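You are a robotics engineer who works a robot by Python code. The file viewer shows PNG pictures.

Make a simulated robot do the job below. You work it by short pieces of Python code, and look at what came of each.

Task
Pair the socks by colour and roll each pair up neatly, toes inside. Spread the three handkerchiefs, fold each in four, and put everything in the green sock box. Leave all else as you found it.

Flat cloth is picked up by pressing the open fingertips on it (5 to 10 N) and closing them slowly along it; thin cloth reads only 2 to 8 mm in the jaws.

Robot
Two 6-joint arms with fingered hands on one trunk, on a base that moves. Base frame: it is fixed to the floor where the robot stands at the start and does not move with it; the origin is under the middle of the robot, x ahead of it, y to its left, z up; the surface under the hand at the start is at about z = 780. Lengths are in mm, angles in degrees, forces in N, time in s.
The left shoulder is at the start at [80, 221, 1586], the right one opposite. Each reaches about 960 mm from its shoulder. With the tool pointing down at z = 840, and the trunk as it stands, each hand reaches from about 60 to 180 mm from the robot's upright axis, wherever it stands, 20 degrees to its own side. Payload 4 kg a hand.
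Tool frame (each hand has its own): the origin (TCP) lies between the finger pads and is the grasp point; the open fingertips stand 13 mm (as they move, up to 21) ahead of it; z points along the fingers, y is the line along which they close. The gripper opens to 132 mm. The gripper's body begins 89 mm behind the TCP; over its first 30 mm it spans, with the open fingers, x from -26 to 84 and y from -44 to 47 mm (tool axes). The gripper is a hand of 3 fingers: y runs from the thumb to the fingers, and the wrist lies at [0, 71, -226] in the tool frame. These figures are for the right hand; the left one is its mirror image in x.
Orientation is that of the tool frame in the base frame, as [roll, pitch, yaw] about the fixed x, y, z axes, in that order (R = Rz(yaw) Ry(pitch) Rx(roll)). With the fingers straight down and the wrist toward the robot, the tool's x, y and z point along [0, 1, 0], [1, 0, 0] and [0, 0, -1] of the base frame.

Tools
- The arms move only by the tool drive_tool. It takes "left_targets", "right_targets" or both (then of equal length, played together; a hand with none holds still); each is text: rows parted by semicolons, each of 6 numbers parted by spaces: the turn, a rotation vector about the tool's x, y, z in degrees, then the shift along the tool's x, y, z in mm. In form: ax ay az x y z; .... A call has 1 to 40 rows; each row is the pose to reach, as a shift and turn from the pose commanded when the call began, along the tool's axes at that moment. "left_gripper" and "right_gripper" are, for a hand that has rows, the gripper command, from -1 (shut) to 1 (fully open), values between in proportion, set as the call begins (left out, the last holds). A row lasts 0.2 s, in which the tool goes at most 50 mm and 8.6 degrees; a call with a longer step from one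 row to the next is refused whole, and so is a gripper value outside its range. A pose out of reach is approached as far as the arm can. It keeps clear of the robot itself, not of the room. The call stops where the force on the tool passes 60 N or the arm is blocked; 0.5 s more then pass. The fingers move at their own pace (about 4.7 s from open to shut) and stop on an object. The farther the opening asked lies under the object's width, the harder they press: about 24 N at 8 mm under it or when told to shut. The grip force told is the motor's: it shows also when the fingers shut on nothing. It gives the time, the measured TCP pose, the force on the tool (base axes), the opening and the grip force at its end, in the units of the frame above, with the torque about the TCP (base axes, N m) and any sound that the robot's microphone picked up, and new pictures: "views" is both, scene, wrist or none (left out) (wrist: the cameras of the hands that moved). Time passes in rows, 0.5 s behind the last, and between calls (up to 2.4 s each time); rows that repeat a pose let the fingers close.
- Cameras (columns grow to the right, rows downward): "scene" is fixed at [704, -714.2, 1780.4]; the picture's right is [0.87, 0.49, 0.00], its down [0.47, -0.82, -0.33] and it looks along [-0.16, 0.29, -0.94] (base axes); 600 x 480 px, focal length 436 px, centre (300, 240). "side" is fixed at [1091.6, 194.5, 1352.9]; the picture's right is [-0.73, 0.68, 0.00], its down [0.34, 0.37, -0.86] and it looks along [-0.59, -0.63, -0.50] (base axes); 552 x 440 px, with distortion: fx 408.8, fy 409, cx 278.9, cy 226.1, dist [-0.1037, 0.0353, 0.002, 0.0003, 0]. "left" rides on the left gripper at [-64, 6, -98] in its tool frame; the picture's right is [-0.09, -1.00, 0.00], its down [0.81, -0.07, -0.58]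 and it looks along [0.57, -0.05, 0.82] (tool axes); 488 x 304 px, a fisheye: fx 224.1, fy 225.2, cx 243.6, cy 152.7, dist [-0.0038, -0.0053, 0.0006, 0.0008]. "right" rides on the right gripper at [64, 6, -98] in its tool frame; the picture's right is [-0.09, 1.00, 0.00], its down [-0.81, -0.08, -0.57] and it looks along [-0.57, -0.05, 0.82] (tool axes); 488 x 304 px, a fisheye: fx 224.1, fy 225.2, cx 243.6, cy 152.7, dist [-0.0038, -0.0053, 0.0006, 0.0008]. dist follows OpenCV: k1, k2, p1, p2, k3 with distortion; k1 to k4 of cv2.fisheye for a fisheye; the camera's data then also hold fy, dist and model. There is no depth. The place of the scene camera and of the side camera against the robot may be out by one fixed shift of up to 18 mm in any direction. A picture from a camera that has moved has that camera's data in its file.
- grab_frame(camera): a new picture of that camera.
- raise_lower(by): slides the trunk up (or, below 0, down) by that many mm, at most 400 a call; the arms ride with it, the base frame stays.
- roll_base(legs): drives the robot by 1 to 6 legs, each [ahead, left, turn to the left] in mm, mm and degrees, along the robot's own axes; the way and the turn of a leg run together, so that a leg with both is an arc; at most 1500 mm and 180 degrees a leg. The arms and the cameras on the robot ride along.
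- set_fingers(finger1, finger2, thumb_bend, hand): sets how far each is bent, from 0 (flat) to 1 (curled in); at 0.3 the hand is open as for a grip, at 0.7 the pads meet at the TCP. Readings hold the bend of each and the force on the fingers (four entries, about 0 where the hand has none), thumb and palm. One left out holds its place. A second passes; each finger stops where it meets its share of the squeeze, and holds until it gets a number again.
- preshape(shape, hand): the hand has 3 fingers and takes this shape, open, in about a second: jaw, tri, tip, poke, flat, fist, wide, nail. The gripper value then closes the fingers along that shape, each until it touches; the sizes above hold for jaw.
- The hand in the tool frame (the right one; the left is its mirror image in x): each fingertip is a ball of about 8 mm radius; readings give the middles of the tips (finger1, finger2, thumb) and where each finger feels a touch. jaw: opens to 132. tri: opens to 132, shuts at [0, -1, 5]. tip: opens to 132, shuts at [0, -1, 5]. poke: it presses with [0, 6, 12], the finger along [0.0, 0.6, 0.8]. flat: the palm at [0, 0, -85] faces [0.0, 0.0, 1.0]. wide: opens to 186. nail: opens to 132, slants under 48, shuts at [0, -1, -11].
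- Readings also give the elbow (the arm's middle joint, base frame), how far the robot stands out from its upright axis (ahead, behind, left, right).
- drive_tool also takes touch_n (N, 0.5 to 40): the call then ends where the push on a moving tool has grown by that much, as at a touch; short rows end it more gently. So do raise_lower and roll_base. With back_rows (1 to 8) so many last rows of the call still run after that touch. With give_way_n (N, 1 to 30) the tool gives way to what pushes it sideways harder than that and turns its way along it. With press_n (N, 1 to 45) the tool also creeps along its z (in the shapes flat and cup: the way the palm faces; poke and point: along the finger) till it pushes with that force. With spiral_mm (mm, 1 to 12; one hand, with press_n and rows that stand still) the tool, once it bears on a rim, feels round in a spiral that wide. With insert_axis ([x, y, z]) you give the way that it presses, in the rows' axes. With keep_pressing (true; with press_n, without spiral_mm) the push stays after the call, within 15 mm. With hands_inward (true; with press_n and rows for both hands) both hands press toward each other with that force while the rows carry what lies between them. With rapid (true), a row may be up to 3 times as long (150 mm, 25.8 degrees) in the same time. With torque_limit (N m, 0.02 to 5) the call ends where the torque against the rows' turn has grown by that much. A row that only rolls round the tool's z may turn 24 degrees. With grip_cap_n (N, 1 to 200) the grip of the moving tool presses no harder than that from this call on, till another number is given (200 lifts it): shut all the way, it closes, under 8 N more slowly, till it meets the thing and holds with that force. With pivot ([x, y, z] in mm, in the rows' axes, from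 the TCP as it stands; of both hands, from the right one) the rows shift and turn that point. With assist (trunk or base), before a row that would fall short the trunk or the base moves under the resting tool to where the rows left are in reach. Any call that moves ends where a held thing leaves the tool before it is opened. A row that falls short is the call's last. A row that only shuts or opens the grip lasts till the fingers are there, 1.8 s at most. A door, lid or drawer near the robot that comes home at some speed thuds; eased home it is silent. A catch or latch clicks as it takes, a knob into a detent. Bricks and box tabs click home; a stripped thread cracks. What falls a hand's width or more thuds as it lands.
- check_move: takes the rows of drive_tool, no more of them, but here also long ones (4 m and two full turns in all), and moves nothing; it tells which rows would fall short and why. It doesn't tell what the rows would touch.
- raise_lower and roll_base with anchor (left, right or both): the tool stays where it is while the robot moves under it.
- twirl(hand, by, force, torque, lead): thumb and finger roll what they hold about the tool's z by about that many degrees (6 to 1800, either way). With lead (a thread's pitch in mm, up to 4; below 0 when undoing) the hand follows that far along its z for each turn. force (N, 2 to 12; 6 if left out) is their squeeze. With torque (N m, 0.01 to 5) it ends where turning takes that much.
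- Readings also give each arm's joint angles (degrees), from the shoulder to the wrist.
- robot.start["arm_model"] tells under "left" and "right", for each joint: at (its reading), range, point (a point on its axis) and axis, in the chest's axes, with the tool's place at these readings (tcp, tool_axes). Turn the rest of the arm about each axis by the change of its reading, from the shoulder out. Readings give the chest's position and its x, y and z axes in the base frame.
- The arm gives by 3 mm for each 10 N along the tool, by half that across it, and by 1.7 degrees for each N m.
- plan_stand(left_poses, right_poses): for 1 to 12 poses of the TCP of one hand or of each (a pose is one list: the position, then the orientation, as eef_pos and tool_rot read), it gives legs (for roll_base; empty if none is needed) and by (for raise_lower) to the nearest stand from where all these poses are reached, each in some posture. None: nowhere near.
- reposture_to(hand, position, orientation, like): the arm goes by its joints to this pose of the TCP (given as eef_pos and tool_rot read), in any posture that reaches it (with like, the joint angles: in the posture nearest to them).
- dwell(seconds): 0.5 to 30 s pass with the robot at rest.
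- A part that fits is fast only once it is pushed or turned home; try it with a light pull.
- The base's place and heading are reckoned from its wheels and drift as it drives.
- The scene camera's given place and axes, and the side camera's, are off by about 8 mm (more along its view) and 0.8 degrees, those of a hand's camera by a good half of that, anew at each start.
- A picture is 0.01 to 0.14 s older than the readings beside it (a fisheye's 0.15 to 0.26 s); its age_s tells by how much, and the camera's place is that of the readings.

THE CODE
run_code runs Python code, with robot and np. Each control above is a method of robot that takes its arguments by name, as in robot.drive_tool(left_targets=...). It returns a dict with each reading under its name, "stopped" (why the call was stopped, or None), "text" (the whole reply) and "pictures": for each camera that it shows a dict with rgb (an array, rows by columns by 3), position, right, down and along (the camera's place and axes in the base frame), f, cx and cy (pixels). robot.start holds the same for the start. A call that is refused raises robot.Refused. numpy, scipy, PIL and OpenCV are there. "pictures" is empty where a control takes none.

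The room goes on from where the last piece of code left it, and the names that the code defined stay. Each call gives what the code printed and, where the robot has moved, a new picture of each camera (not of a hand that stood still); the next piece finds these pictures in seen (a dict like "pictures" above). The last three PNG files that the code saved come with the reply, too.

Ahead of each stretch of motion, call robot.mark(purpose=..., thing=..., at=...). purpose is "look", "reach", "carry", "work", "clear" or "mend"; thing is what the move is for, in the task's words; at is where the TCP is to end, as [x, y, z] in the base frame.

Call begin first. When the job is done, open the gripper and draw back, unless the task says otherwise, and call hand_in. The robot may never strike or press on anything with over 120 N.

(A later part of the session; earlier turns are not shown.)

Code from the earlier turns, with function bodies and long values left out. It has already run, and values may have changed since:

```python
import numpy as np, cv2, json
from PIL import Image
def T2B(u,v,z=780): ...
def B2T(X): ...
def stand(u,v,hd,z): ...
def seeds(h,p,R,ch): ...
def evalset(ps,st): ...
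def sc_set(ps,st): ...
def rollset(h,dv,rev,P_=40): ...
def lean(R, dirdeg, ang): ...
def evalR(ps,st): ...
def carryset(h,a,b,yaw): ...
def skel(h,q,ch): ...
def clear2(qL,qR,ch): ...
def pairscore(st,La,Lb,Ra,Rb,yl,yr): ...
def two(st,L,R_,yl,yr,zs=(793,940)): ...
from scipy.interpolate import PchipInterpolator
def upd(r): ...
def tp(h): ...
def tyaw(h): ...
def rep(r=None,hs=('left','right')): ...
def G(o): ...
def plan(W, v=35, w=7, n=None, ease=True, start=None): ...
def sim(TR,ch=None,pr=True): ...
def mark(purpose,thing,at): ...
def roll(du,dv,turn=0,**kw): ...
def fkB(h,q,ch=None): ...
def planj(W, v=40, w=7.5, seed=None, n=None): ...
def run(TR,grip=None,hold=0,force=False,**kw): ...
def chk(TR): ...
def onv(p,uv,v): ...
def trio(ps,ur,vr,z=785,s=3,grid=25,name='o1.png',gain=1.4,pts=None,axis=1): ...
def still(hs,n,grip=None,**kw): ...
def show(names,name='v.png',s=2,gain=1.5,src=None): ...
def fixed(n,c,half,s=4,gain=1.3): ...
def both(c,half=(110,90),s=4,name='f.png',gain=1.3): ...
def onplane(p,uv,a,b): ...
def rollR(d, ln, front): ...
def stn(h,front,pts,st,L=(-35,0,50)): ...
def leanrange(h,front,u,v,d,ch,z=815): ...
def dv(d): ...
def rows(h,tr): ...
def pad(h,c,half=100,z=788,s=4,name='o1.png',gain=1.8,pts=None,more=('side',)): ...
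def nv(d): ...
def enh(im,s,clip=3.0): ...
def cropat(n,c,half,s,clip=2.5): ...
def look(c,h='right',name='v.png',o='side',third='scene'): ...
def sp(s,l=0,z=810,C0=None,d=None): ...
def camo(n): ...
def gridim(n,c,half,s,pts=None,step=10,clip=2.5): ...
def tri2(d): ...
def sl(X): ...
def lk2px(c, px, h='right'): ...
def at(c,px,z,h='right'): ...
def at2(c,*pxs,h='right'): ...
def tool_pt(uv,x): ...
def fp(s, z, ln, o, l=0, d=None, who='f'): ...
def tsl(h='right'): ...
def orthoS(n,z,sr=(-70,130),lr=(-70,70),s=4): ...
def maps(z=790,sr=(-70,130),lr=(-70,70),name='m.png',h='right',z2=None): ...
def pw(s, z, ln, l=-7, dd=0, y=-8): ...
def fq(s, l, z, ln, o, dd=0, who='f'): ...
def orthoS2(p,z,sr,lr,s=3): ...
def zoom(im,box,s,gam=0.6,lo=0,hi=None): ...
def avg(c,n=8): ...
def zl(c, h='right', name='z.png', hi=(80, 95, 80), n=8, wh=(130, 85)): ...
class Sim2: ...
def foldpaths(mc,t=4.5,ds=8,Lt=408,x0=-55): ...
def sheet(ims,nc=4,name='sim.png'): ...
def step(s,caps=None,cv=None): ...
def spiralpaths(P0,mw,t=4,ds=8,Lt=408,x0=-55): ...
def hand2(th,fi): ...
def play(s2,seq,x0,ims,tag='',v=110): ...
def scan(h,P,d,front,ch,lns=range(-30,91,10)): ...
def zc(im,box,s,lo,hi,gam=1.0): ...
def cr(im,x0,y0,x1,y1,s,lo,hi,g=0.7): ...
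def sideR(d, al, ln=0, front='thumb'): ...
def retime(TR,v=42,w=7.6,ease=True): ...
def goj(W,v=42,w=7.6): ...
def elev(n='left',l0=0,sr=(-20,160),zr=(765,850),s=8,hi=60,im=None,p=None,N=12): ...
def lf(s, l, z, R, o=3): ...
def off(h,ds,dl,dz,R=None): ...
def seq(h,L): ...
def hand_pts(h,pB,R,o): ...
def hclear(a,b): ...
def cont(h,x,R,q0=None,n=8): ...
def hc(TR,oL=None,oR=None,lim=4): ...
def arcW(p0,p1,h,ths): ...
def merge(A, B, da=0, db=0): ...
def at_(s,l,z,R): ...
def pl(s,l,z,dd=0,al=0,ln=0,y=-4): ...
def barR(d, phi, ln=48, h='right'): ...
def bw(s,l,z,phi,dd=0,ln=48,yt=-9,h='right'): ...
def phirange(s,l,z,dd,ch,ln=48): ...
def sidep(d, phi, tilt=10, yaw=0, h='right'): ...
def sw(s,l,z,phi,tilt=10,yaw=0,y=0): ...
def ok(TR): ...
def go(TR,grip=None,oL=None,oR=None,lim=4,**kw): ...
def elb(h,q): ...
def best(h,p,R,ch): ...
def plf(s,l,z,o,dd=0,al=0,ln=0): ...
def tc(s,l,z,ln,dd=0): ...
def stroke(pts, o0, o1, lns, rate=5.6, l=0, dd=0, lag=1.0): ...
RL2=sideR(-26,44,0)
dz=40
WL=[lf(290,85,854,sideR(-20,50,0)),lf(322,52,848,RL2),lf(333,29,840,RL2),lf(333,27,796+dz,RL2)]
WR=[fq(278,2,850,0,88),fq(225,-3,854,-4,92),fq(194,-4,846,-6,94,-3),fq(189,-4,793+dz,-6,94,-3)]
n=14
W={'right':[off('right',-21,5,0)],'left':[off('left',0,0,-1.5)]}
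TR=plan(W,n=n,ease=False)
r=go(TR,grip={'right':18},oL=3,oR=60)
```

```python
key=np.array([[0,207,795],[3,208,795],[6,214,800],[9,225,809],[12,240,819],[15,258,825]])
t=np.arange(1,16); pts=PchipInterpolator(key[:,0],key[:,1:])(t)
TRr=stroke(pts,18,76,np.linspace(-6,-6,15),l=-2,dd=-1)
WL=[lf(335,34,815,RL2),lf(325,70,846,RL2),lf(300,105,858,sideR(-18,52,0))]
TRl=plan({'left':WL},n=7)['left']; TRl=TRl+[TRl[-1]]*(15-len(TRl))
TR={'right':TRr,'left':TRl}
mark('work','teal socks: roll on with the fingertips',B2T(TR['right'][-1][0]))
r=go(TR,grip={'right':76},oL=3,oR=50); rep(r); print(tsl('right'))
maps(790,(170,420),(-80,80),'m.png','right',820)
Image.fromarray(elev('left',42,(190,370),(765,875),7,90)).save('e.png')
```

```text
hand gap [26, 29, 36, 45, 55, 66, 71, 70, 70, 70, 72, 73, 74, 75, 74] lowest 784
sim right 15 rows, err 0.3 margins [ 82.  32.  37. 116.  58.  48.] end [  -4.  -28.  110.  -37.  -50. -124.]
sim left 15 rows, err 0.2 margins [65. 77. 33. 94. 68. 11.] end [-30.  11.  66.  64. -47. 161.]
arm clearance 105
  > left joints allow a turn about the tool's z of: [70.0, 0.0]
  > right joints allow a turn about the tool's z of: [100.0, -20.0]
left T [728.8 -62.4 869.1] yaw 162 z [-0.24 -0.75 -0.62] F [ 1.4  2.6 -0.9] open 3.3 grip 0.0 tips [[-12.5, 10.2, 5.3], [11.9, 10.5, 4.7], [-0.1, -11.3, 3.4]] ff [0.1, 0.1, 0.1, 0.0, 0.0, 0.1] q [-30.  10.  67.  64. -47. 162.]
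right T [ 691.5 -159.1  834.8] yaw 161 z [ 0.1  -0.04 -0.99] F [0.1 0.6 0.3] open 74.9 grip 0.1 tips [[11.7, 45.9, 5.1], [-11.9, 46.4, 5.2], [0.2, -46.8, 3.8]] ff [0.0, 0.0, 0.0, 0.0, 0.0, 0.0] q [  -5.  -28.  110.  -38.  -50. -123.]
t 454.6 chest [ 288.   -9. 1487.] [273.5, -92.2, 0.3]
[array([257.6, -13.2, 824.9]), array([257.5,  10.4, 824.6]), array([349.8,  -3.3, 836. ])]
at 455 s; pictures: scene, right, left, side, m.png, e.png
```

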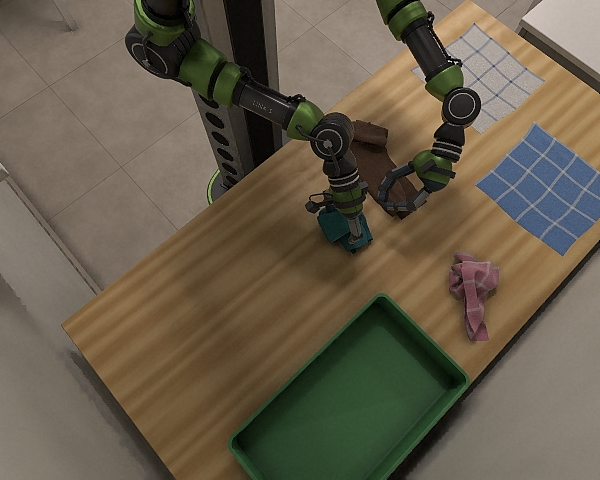

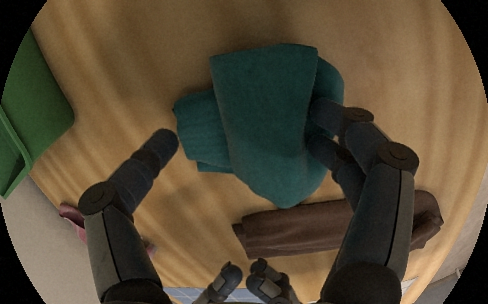

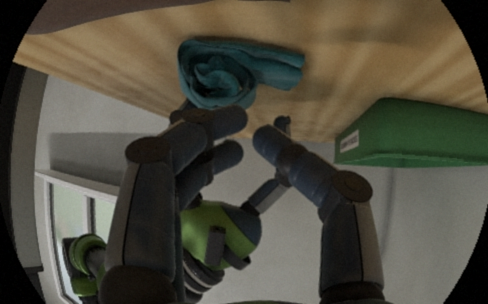

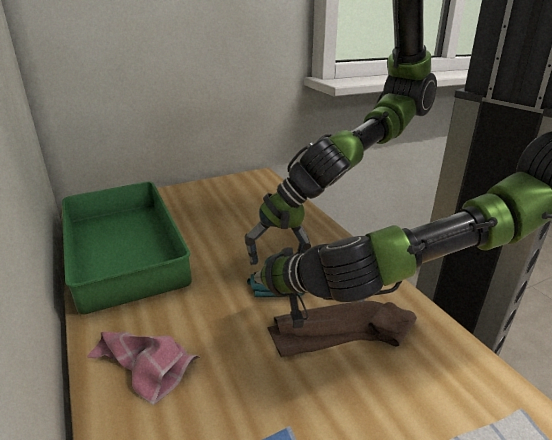

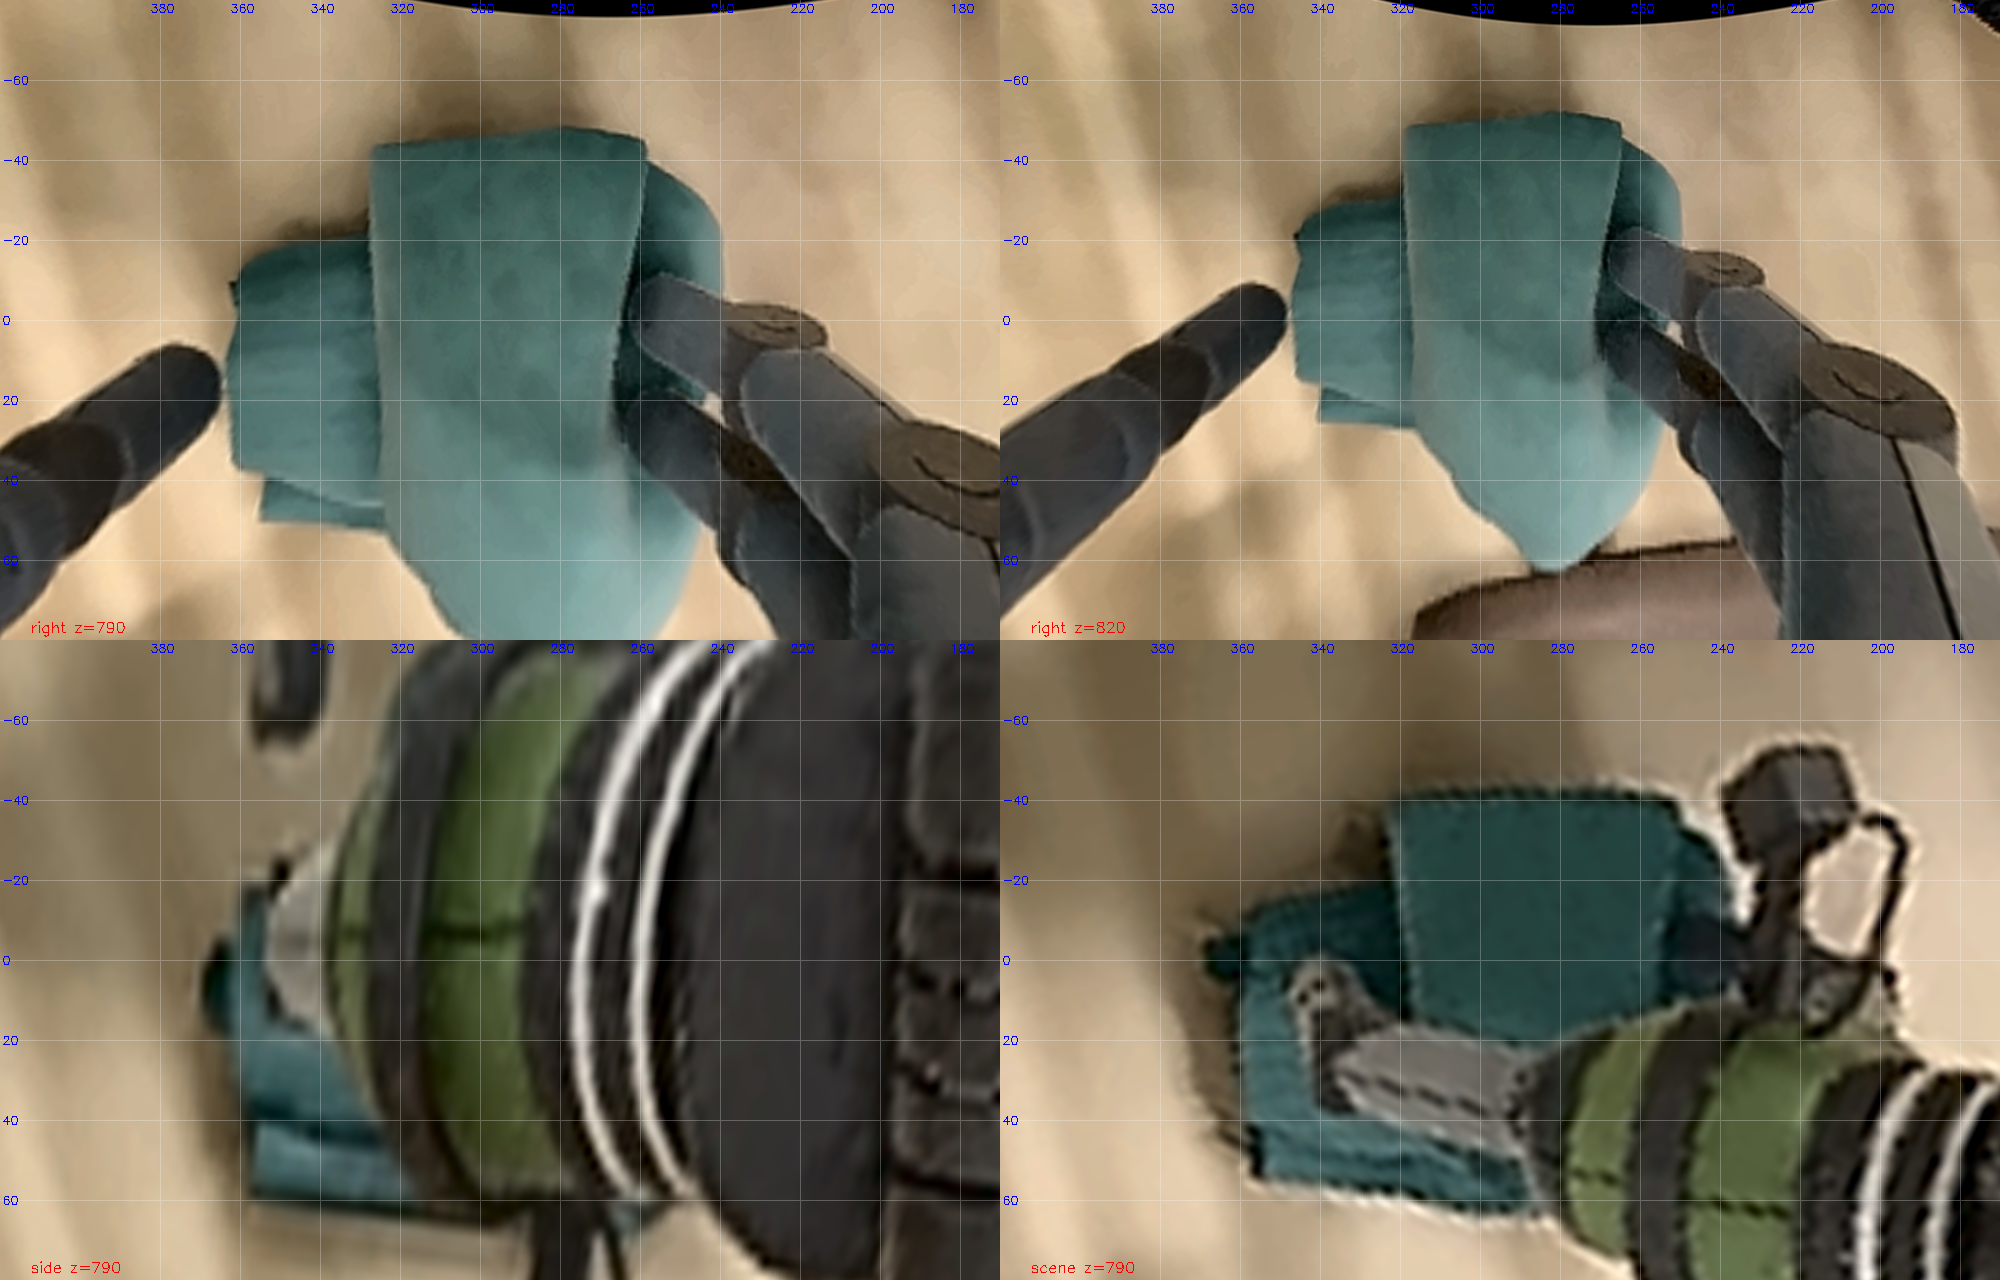

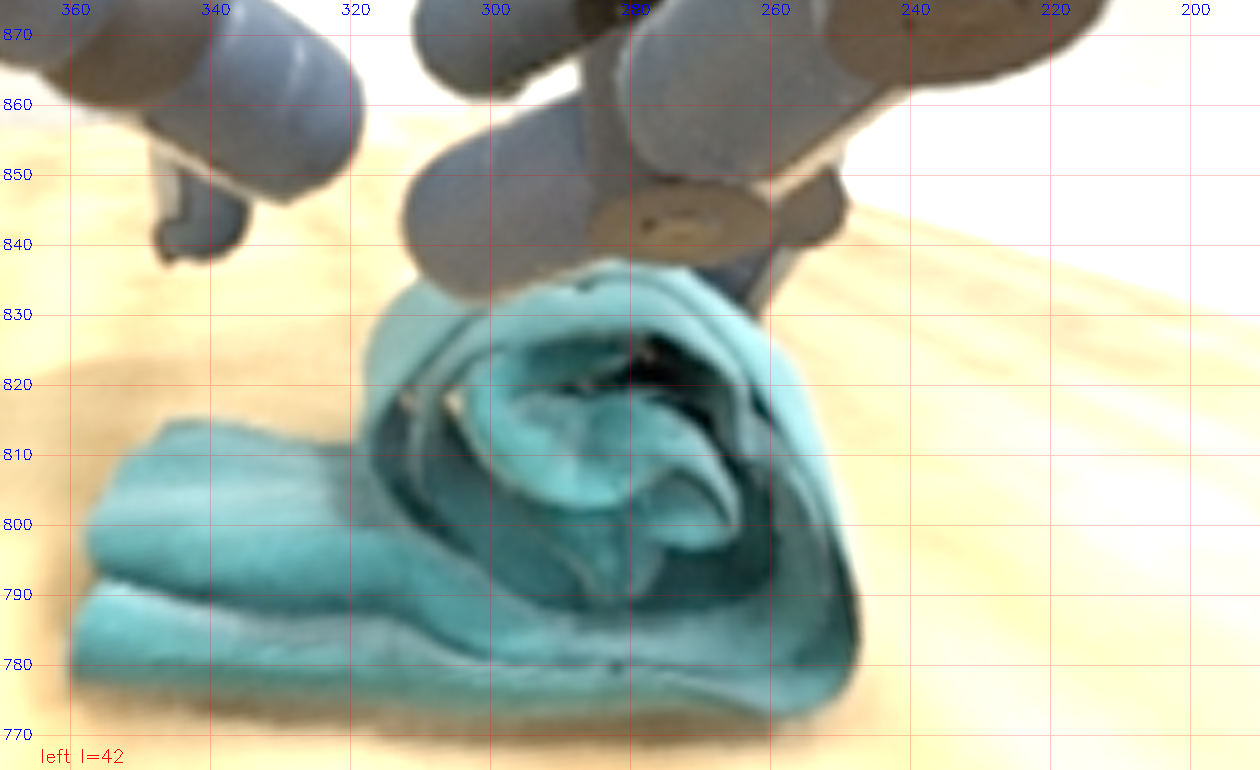

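```python
key=np.array([[0,257,825],[2,244,824],[4,232,816],[6,229,802],[8,234,793],[10,246,795],[13,263,805],[16,281,817],[19,300,825]])
t=np.arange(1,20); pts=PchipInterpolator(key[:,0],key[:,1:])(t)
lns=np.interp(t,[0,5,19],[-6,-14,-10])
A=stroke(pts[:8],75,108,lns[:8],l=3,dd=1); B=stroke(pts[8:],108,80,lns[8:],l=3,dd=2)
mark('work','teal socks: roll onto the cuffs',B2T(B[-1][0]))
hc({'right':A+B},3,108); print(ok({'right':A+B}))
r=run({'right':A},grip={'right':108}); print(tsl('right'))
r=run({'right':B},grip={'right':80}); rep(r,['right']); print(tsl('right'))
maps(790,(200,450),(-80,80),'m.png','right',820)
Image.fromarray(elev('left',46,(230,410),(765,875),7,90)).save('e.png')
```

```text
hand gap [72, 73, 73, 72, 69, 65, 62, 59, 58, 58, 59, 60, 61, 63, 65, 63, 62, 60, 58] lowest 783
True
sim right 8 rows, err 0.3 margins [ 91.  34.  37. 110.  65.  51.] end [ -13.  -30.  104.  -53.  -46. -105.]
arm clearance 99
[array([234.4,  -7.9, 793.5]), array([233.3,  15.3, 794.2]), array([355.2,   6.1, 822.7])]
sim right 11 rows, err 0.3 margins [ 95.  36.  40. 112.  70.  43.] end [   0.  -24.  107.  -37.  -44. -129.]
arm clearance 97
  > right joints allow a turn about the tool's z of: [110.0, -20.0]
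right T [ 735.2 -166.   838.2] yaw 164 z [ 0.17 -0.05 -0.98] F [-0.5  0.8  0.2] open 79.9 grip 0.1 tips [[11.9, 48.5, 4.6], [-12.1, 48.3, 4.7], [0.1, -49.5, 4.1]] ff [0.0, 0.0, 0.0, 0.0, 0.1, 0.0] q [  -1.  -25.  107.  -38.  -44. -128.]
t 460.3 chest [ 288.   -9. 1487.] [273.5, -92.2, 0.3]
[array([300.2,  -8.7, 824.8]), array([299.6,  15.3, 824.8]), array([396. ,   6.1, 843.2])]
at 466 s; pictures: scene, right, side, m.png, e.png
```

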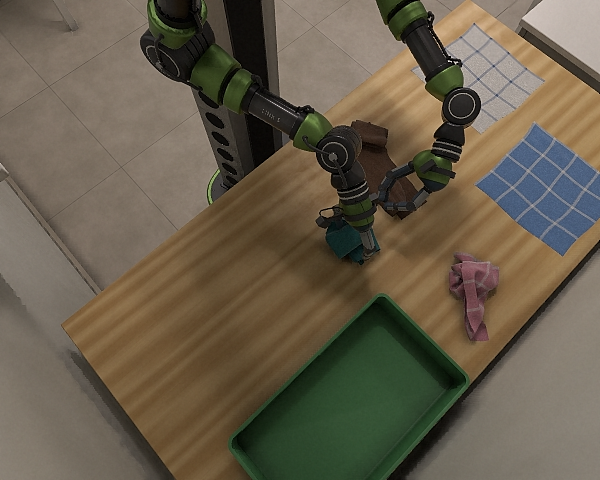

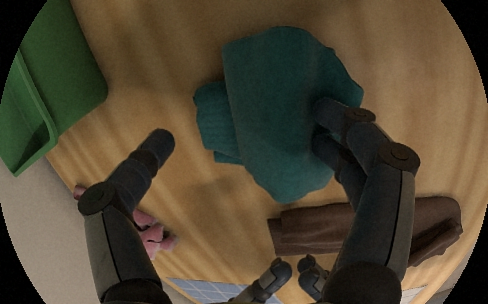

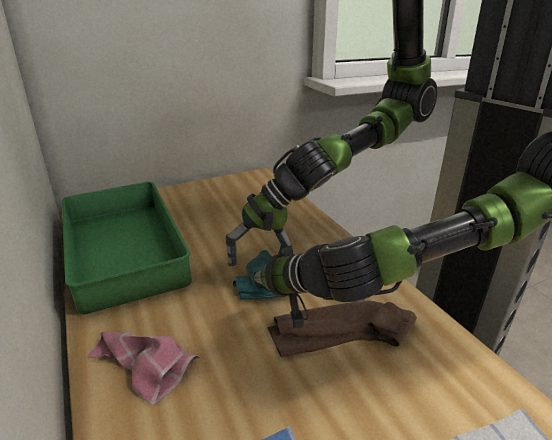

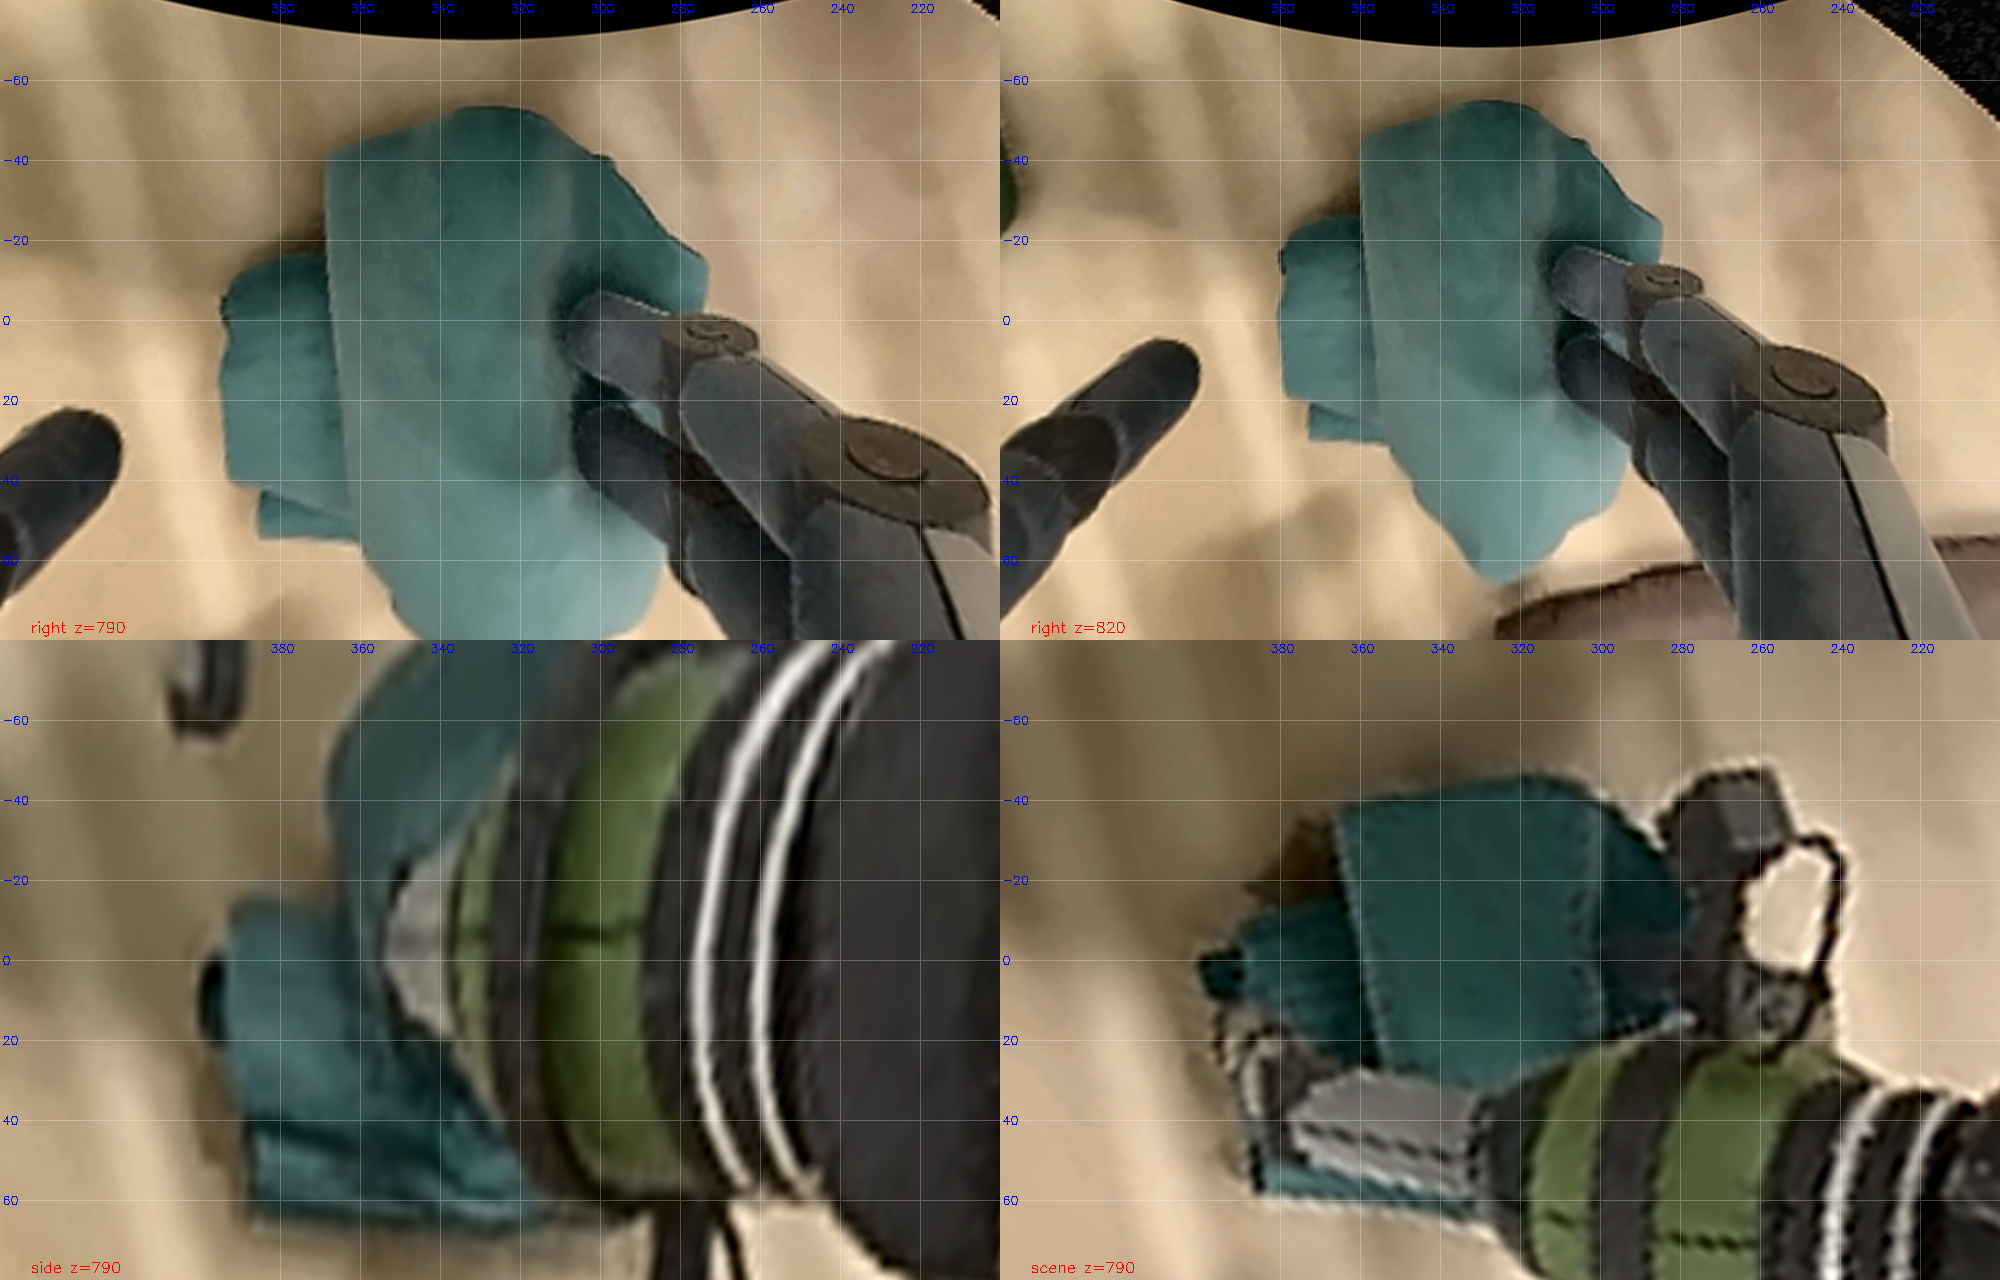

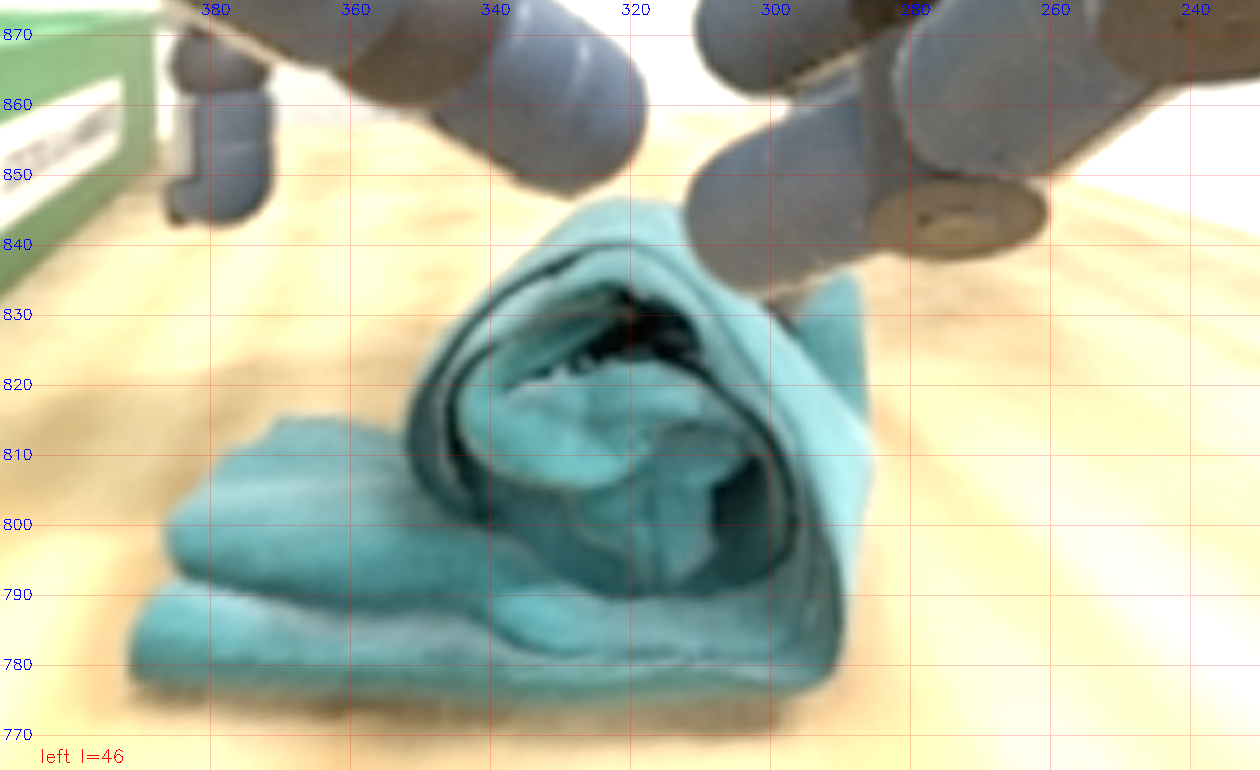

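```python
def ft(sf,zf,st,zt,l=0,dd=0):
    # pose and opening from finger-tip and thumb-tip places (s,z); l is the thumb's
    d=np.hypot(st-sf,zt-zf); ln=np.degrees(np.arctan2(zf-zt,st-sf)); return fq(st,l,zt,ln,d-16,dd,'t'),d-16,ln
P0,o0,l0=ft(293,817,404,791.5,15,4); print(o0,l0)
W={'right':[ft(295,822,402,820,11,3)[0],P0]}
mark('work','teal socks: roll onto the cuffs',P0[0])
r=go(plan(W,v=12,w=4.5),grip={'right':o0},oR=o0); rep(r,['right']); print(tsl('right'))
e1=elev('left',46,(250,430),(765,875),4,90)
rowsF=[]
for i in range(1,9):
    o=max(o0-5.6*i,54); f=(o0-o)/(o0-54); zf=817+11*f**0.8; d=o+16; sf=404-np.sqrt(d*d-(zf-791.5)**2)
    P,_,ln=ft(sf,zf,404,791.5,15,4); rowsF.append((T2B(*P[0]),P[1]))
print(sf,zf,ln)
r=go({'right':rowsF},grip={'right':54},oR=60); rep(r,['right']); print(tsl('right'))
maps(790,(220,470),(-80,80),'m.png','right',820)
Image.fromarray(elev('left',46,(250,430),(765,875),7,90)).save('e.png')
Image.fromarray(e1).save('e1.png')
```

```text
97.8913956363693 12.93805631718645
hand gap [56, 55, 53, 52, 51, 49, 49, 48] lowest 781
sim right 8 rows, err 0.2 margins [ 98.  42.  40. 129.  55.  17.] end [   9.  -11.   96.  -11.  -60. -155.]
arm clearance 102
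  > right joints allow a turn about the tool's z of: [100.0, -10.0]
right T [ 739.5 -160.8  807.7] yaw 166 z [-0.22  0.05 -0.97] F [ 0.1 -0.1 -0.3] open 98.0 grip 0.0 tips [[11.8, 56.7, 4.9], [-12.0, 57.4, 5.0], [0.0, -57.9, 4.0]] ff [0.0, 0.0, 0.1, 0.0, 0.0, 0.0] q [   8.  -12.   97.  -11.  -60. -154.]
t 468.4 chest [ 289.   -9. 1487.] [273.5, -92.2, 0.3]
[array([293.7,  -4.7, 816. ]), array([291.3,  19. , 816. ]), array([404.3,  14.8, 790.5])]
344.26935459916746 828.0 31.428126115133946
hand gap [48, 49, 49, 50, 51, 53, 56, 58] lowest 780
sim right 8 rows, err 0.3 margins [ 93.  56.  52. 154.  39.   9.] end [  14.    3.   81.   -2.  -76. -163.]
arm clearance 107
  > right joints allow a turn about the tool's z of: [90.0, 0.0]
right T [ 766.3 -167.1  813.1] yaw 166 z [-0.51  0.13 -0.85] F [-0.5 -0.6 -0.9] open 27.4 grip 1.4 tips [[12.2, 21.7, 4.6], [-12.0, 22.0, 5.1], [-0.2, -21.0, 3.8]] ff [0.0, 0.1, 0.1, 0.1, 0.1, 0.0] q [  14.    3.   82.   -2.  -76. -163.]
t 470.7 chest [ 290.   -9. 1487.] [273.5, -92.2, 0.3]
[array([ 3.566e+02, -4.000e-01,  8.205e+02]), array([354.4,  23.7, 820.2]), array([392.4,  14.5, 798.9])]
at 471 s; pictures: scene, right, side, m.png, e.png, e1.png
```

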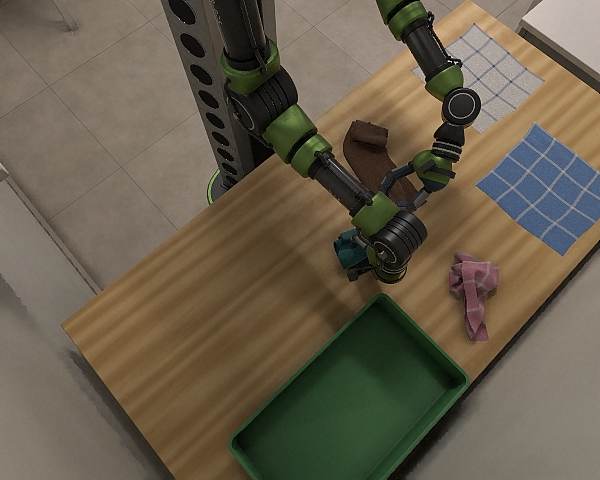

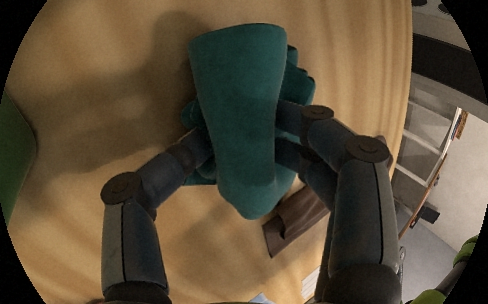

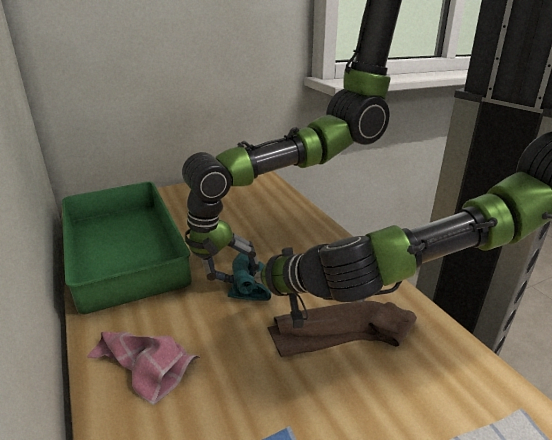

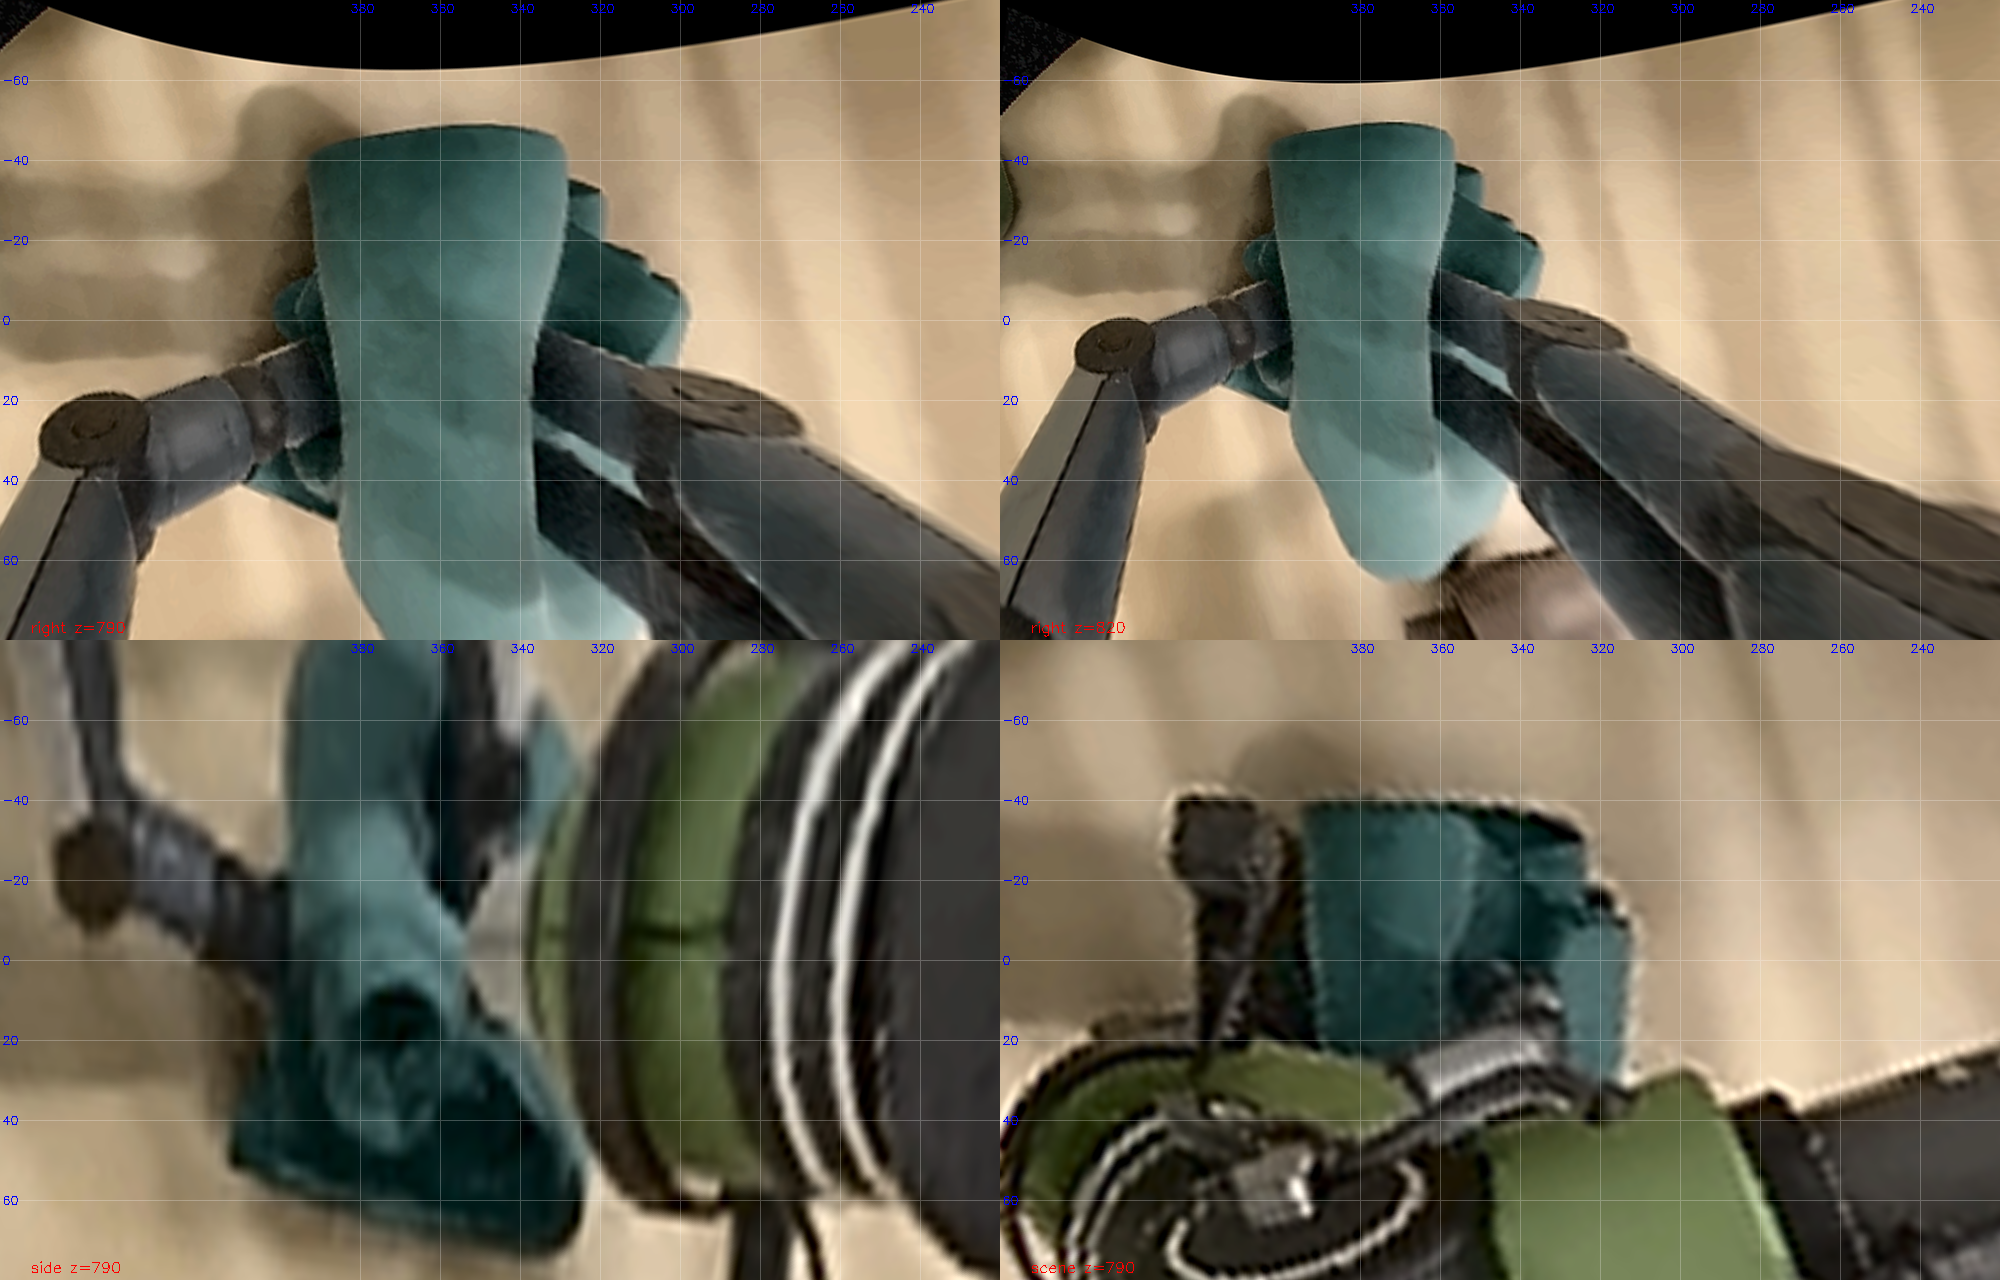

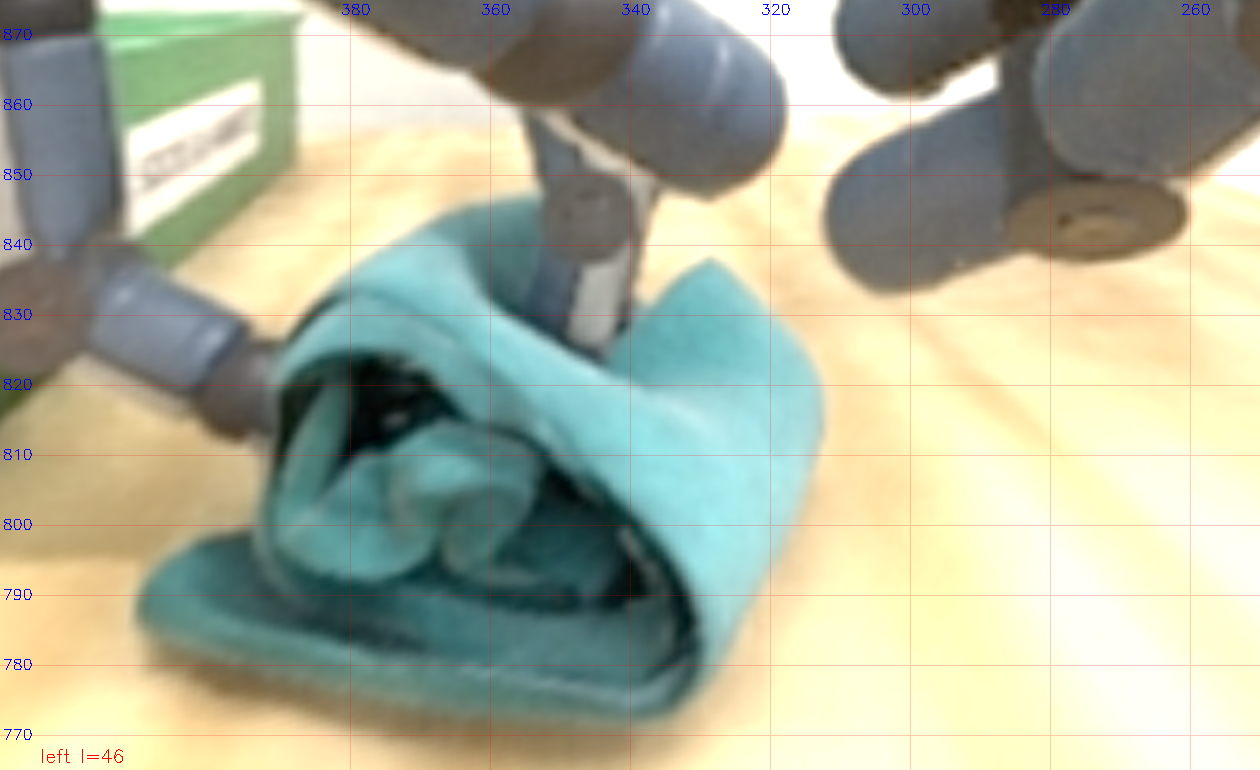

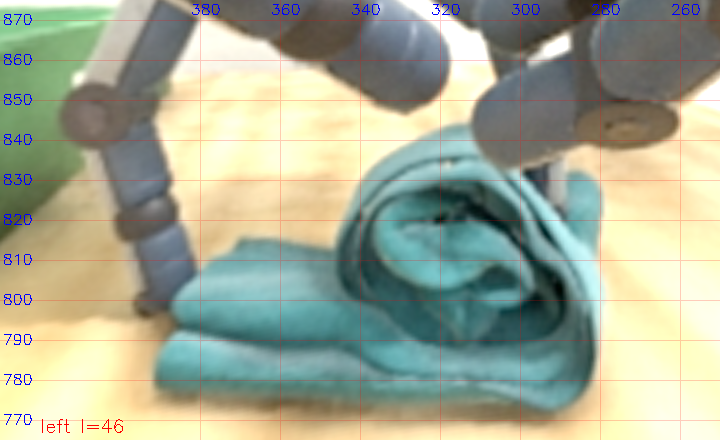

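```python
W={'right':[fq(397,14,801,30,42,4,'t'),fq(408,14,808,26,60,4,'t'),fq(416,14,840,18,70,4,'t')]}
mark('clear','teal socks',W['right'][-1][0])
r=go(plan(W,v=10,w=3),grip={'right':70},oR=70); rep(r,['right']); print(tsl('right'))
maps(790,(220,470),(-80,80),'m.png','right',820)
Image.fromarray(elev('left',46,(250,430),(765,875),7,90)).save('e.png')
```

```text
hand gap [57, 57, 58, 57, 57, 57, 57] lowest 781
sim right 7 rows, err 0.3 margins [ 93.  60.  48. 157.  39.   9.] end [  12.   -6.   99.   -7.  -73. -161.]
arm clearance 115
  > right joints allow a turn about the tool's z of: [80.0, -10.0]
right T [ 765.  -169.   857.4] yaw 166 z [-0.29  0.08 -0.95] F [-0.1 -0.1 -0.7] open 69.6 grip 0.0 tips [[11.7, 42.8, 5.6], [-12.3, 43.0, 4.4], [-0.2, -43.9, 4.4]] ff [0.1, 0.1, 0.0, 0.0, 0.0, 0.1] q [  12.   -6.  100.   -7.  -72. -160.]
t 473.1 chest [ 289.   -9. 1487.] [273.5, -92.2, 0.3]
[array([334.3,  -3.6, 865. ]), array([332.8,  20.3, 866.3]), array([416.2,  14.1, 839.9])]
at 473 s; pictures: scene, right, side, m.png, e.png
```

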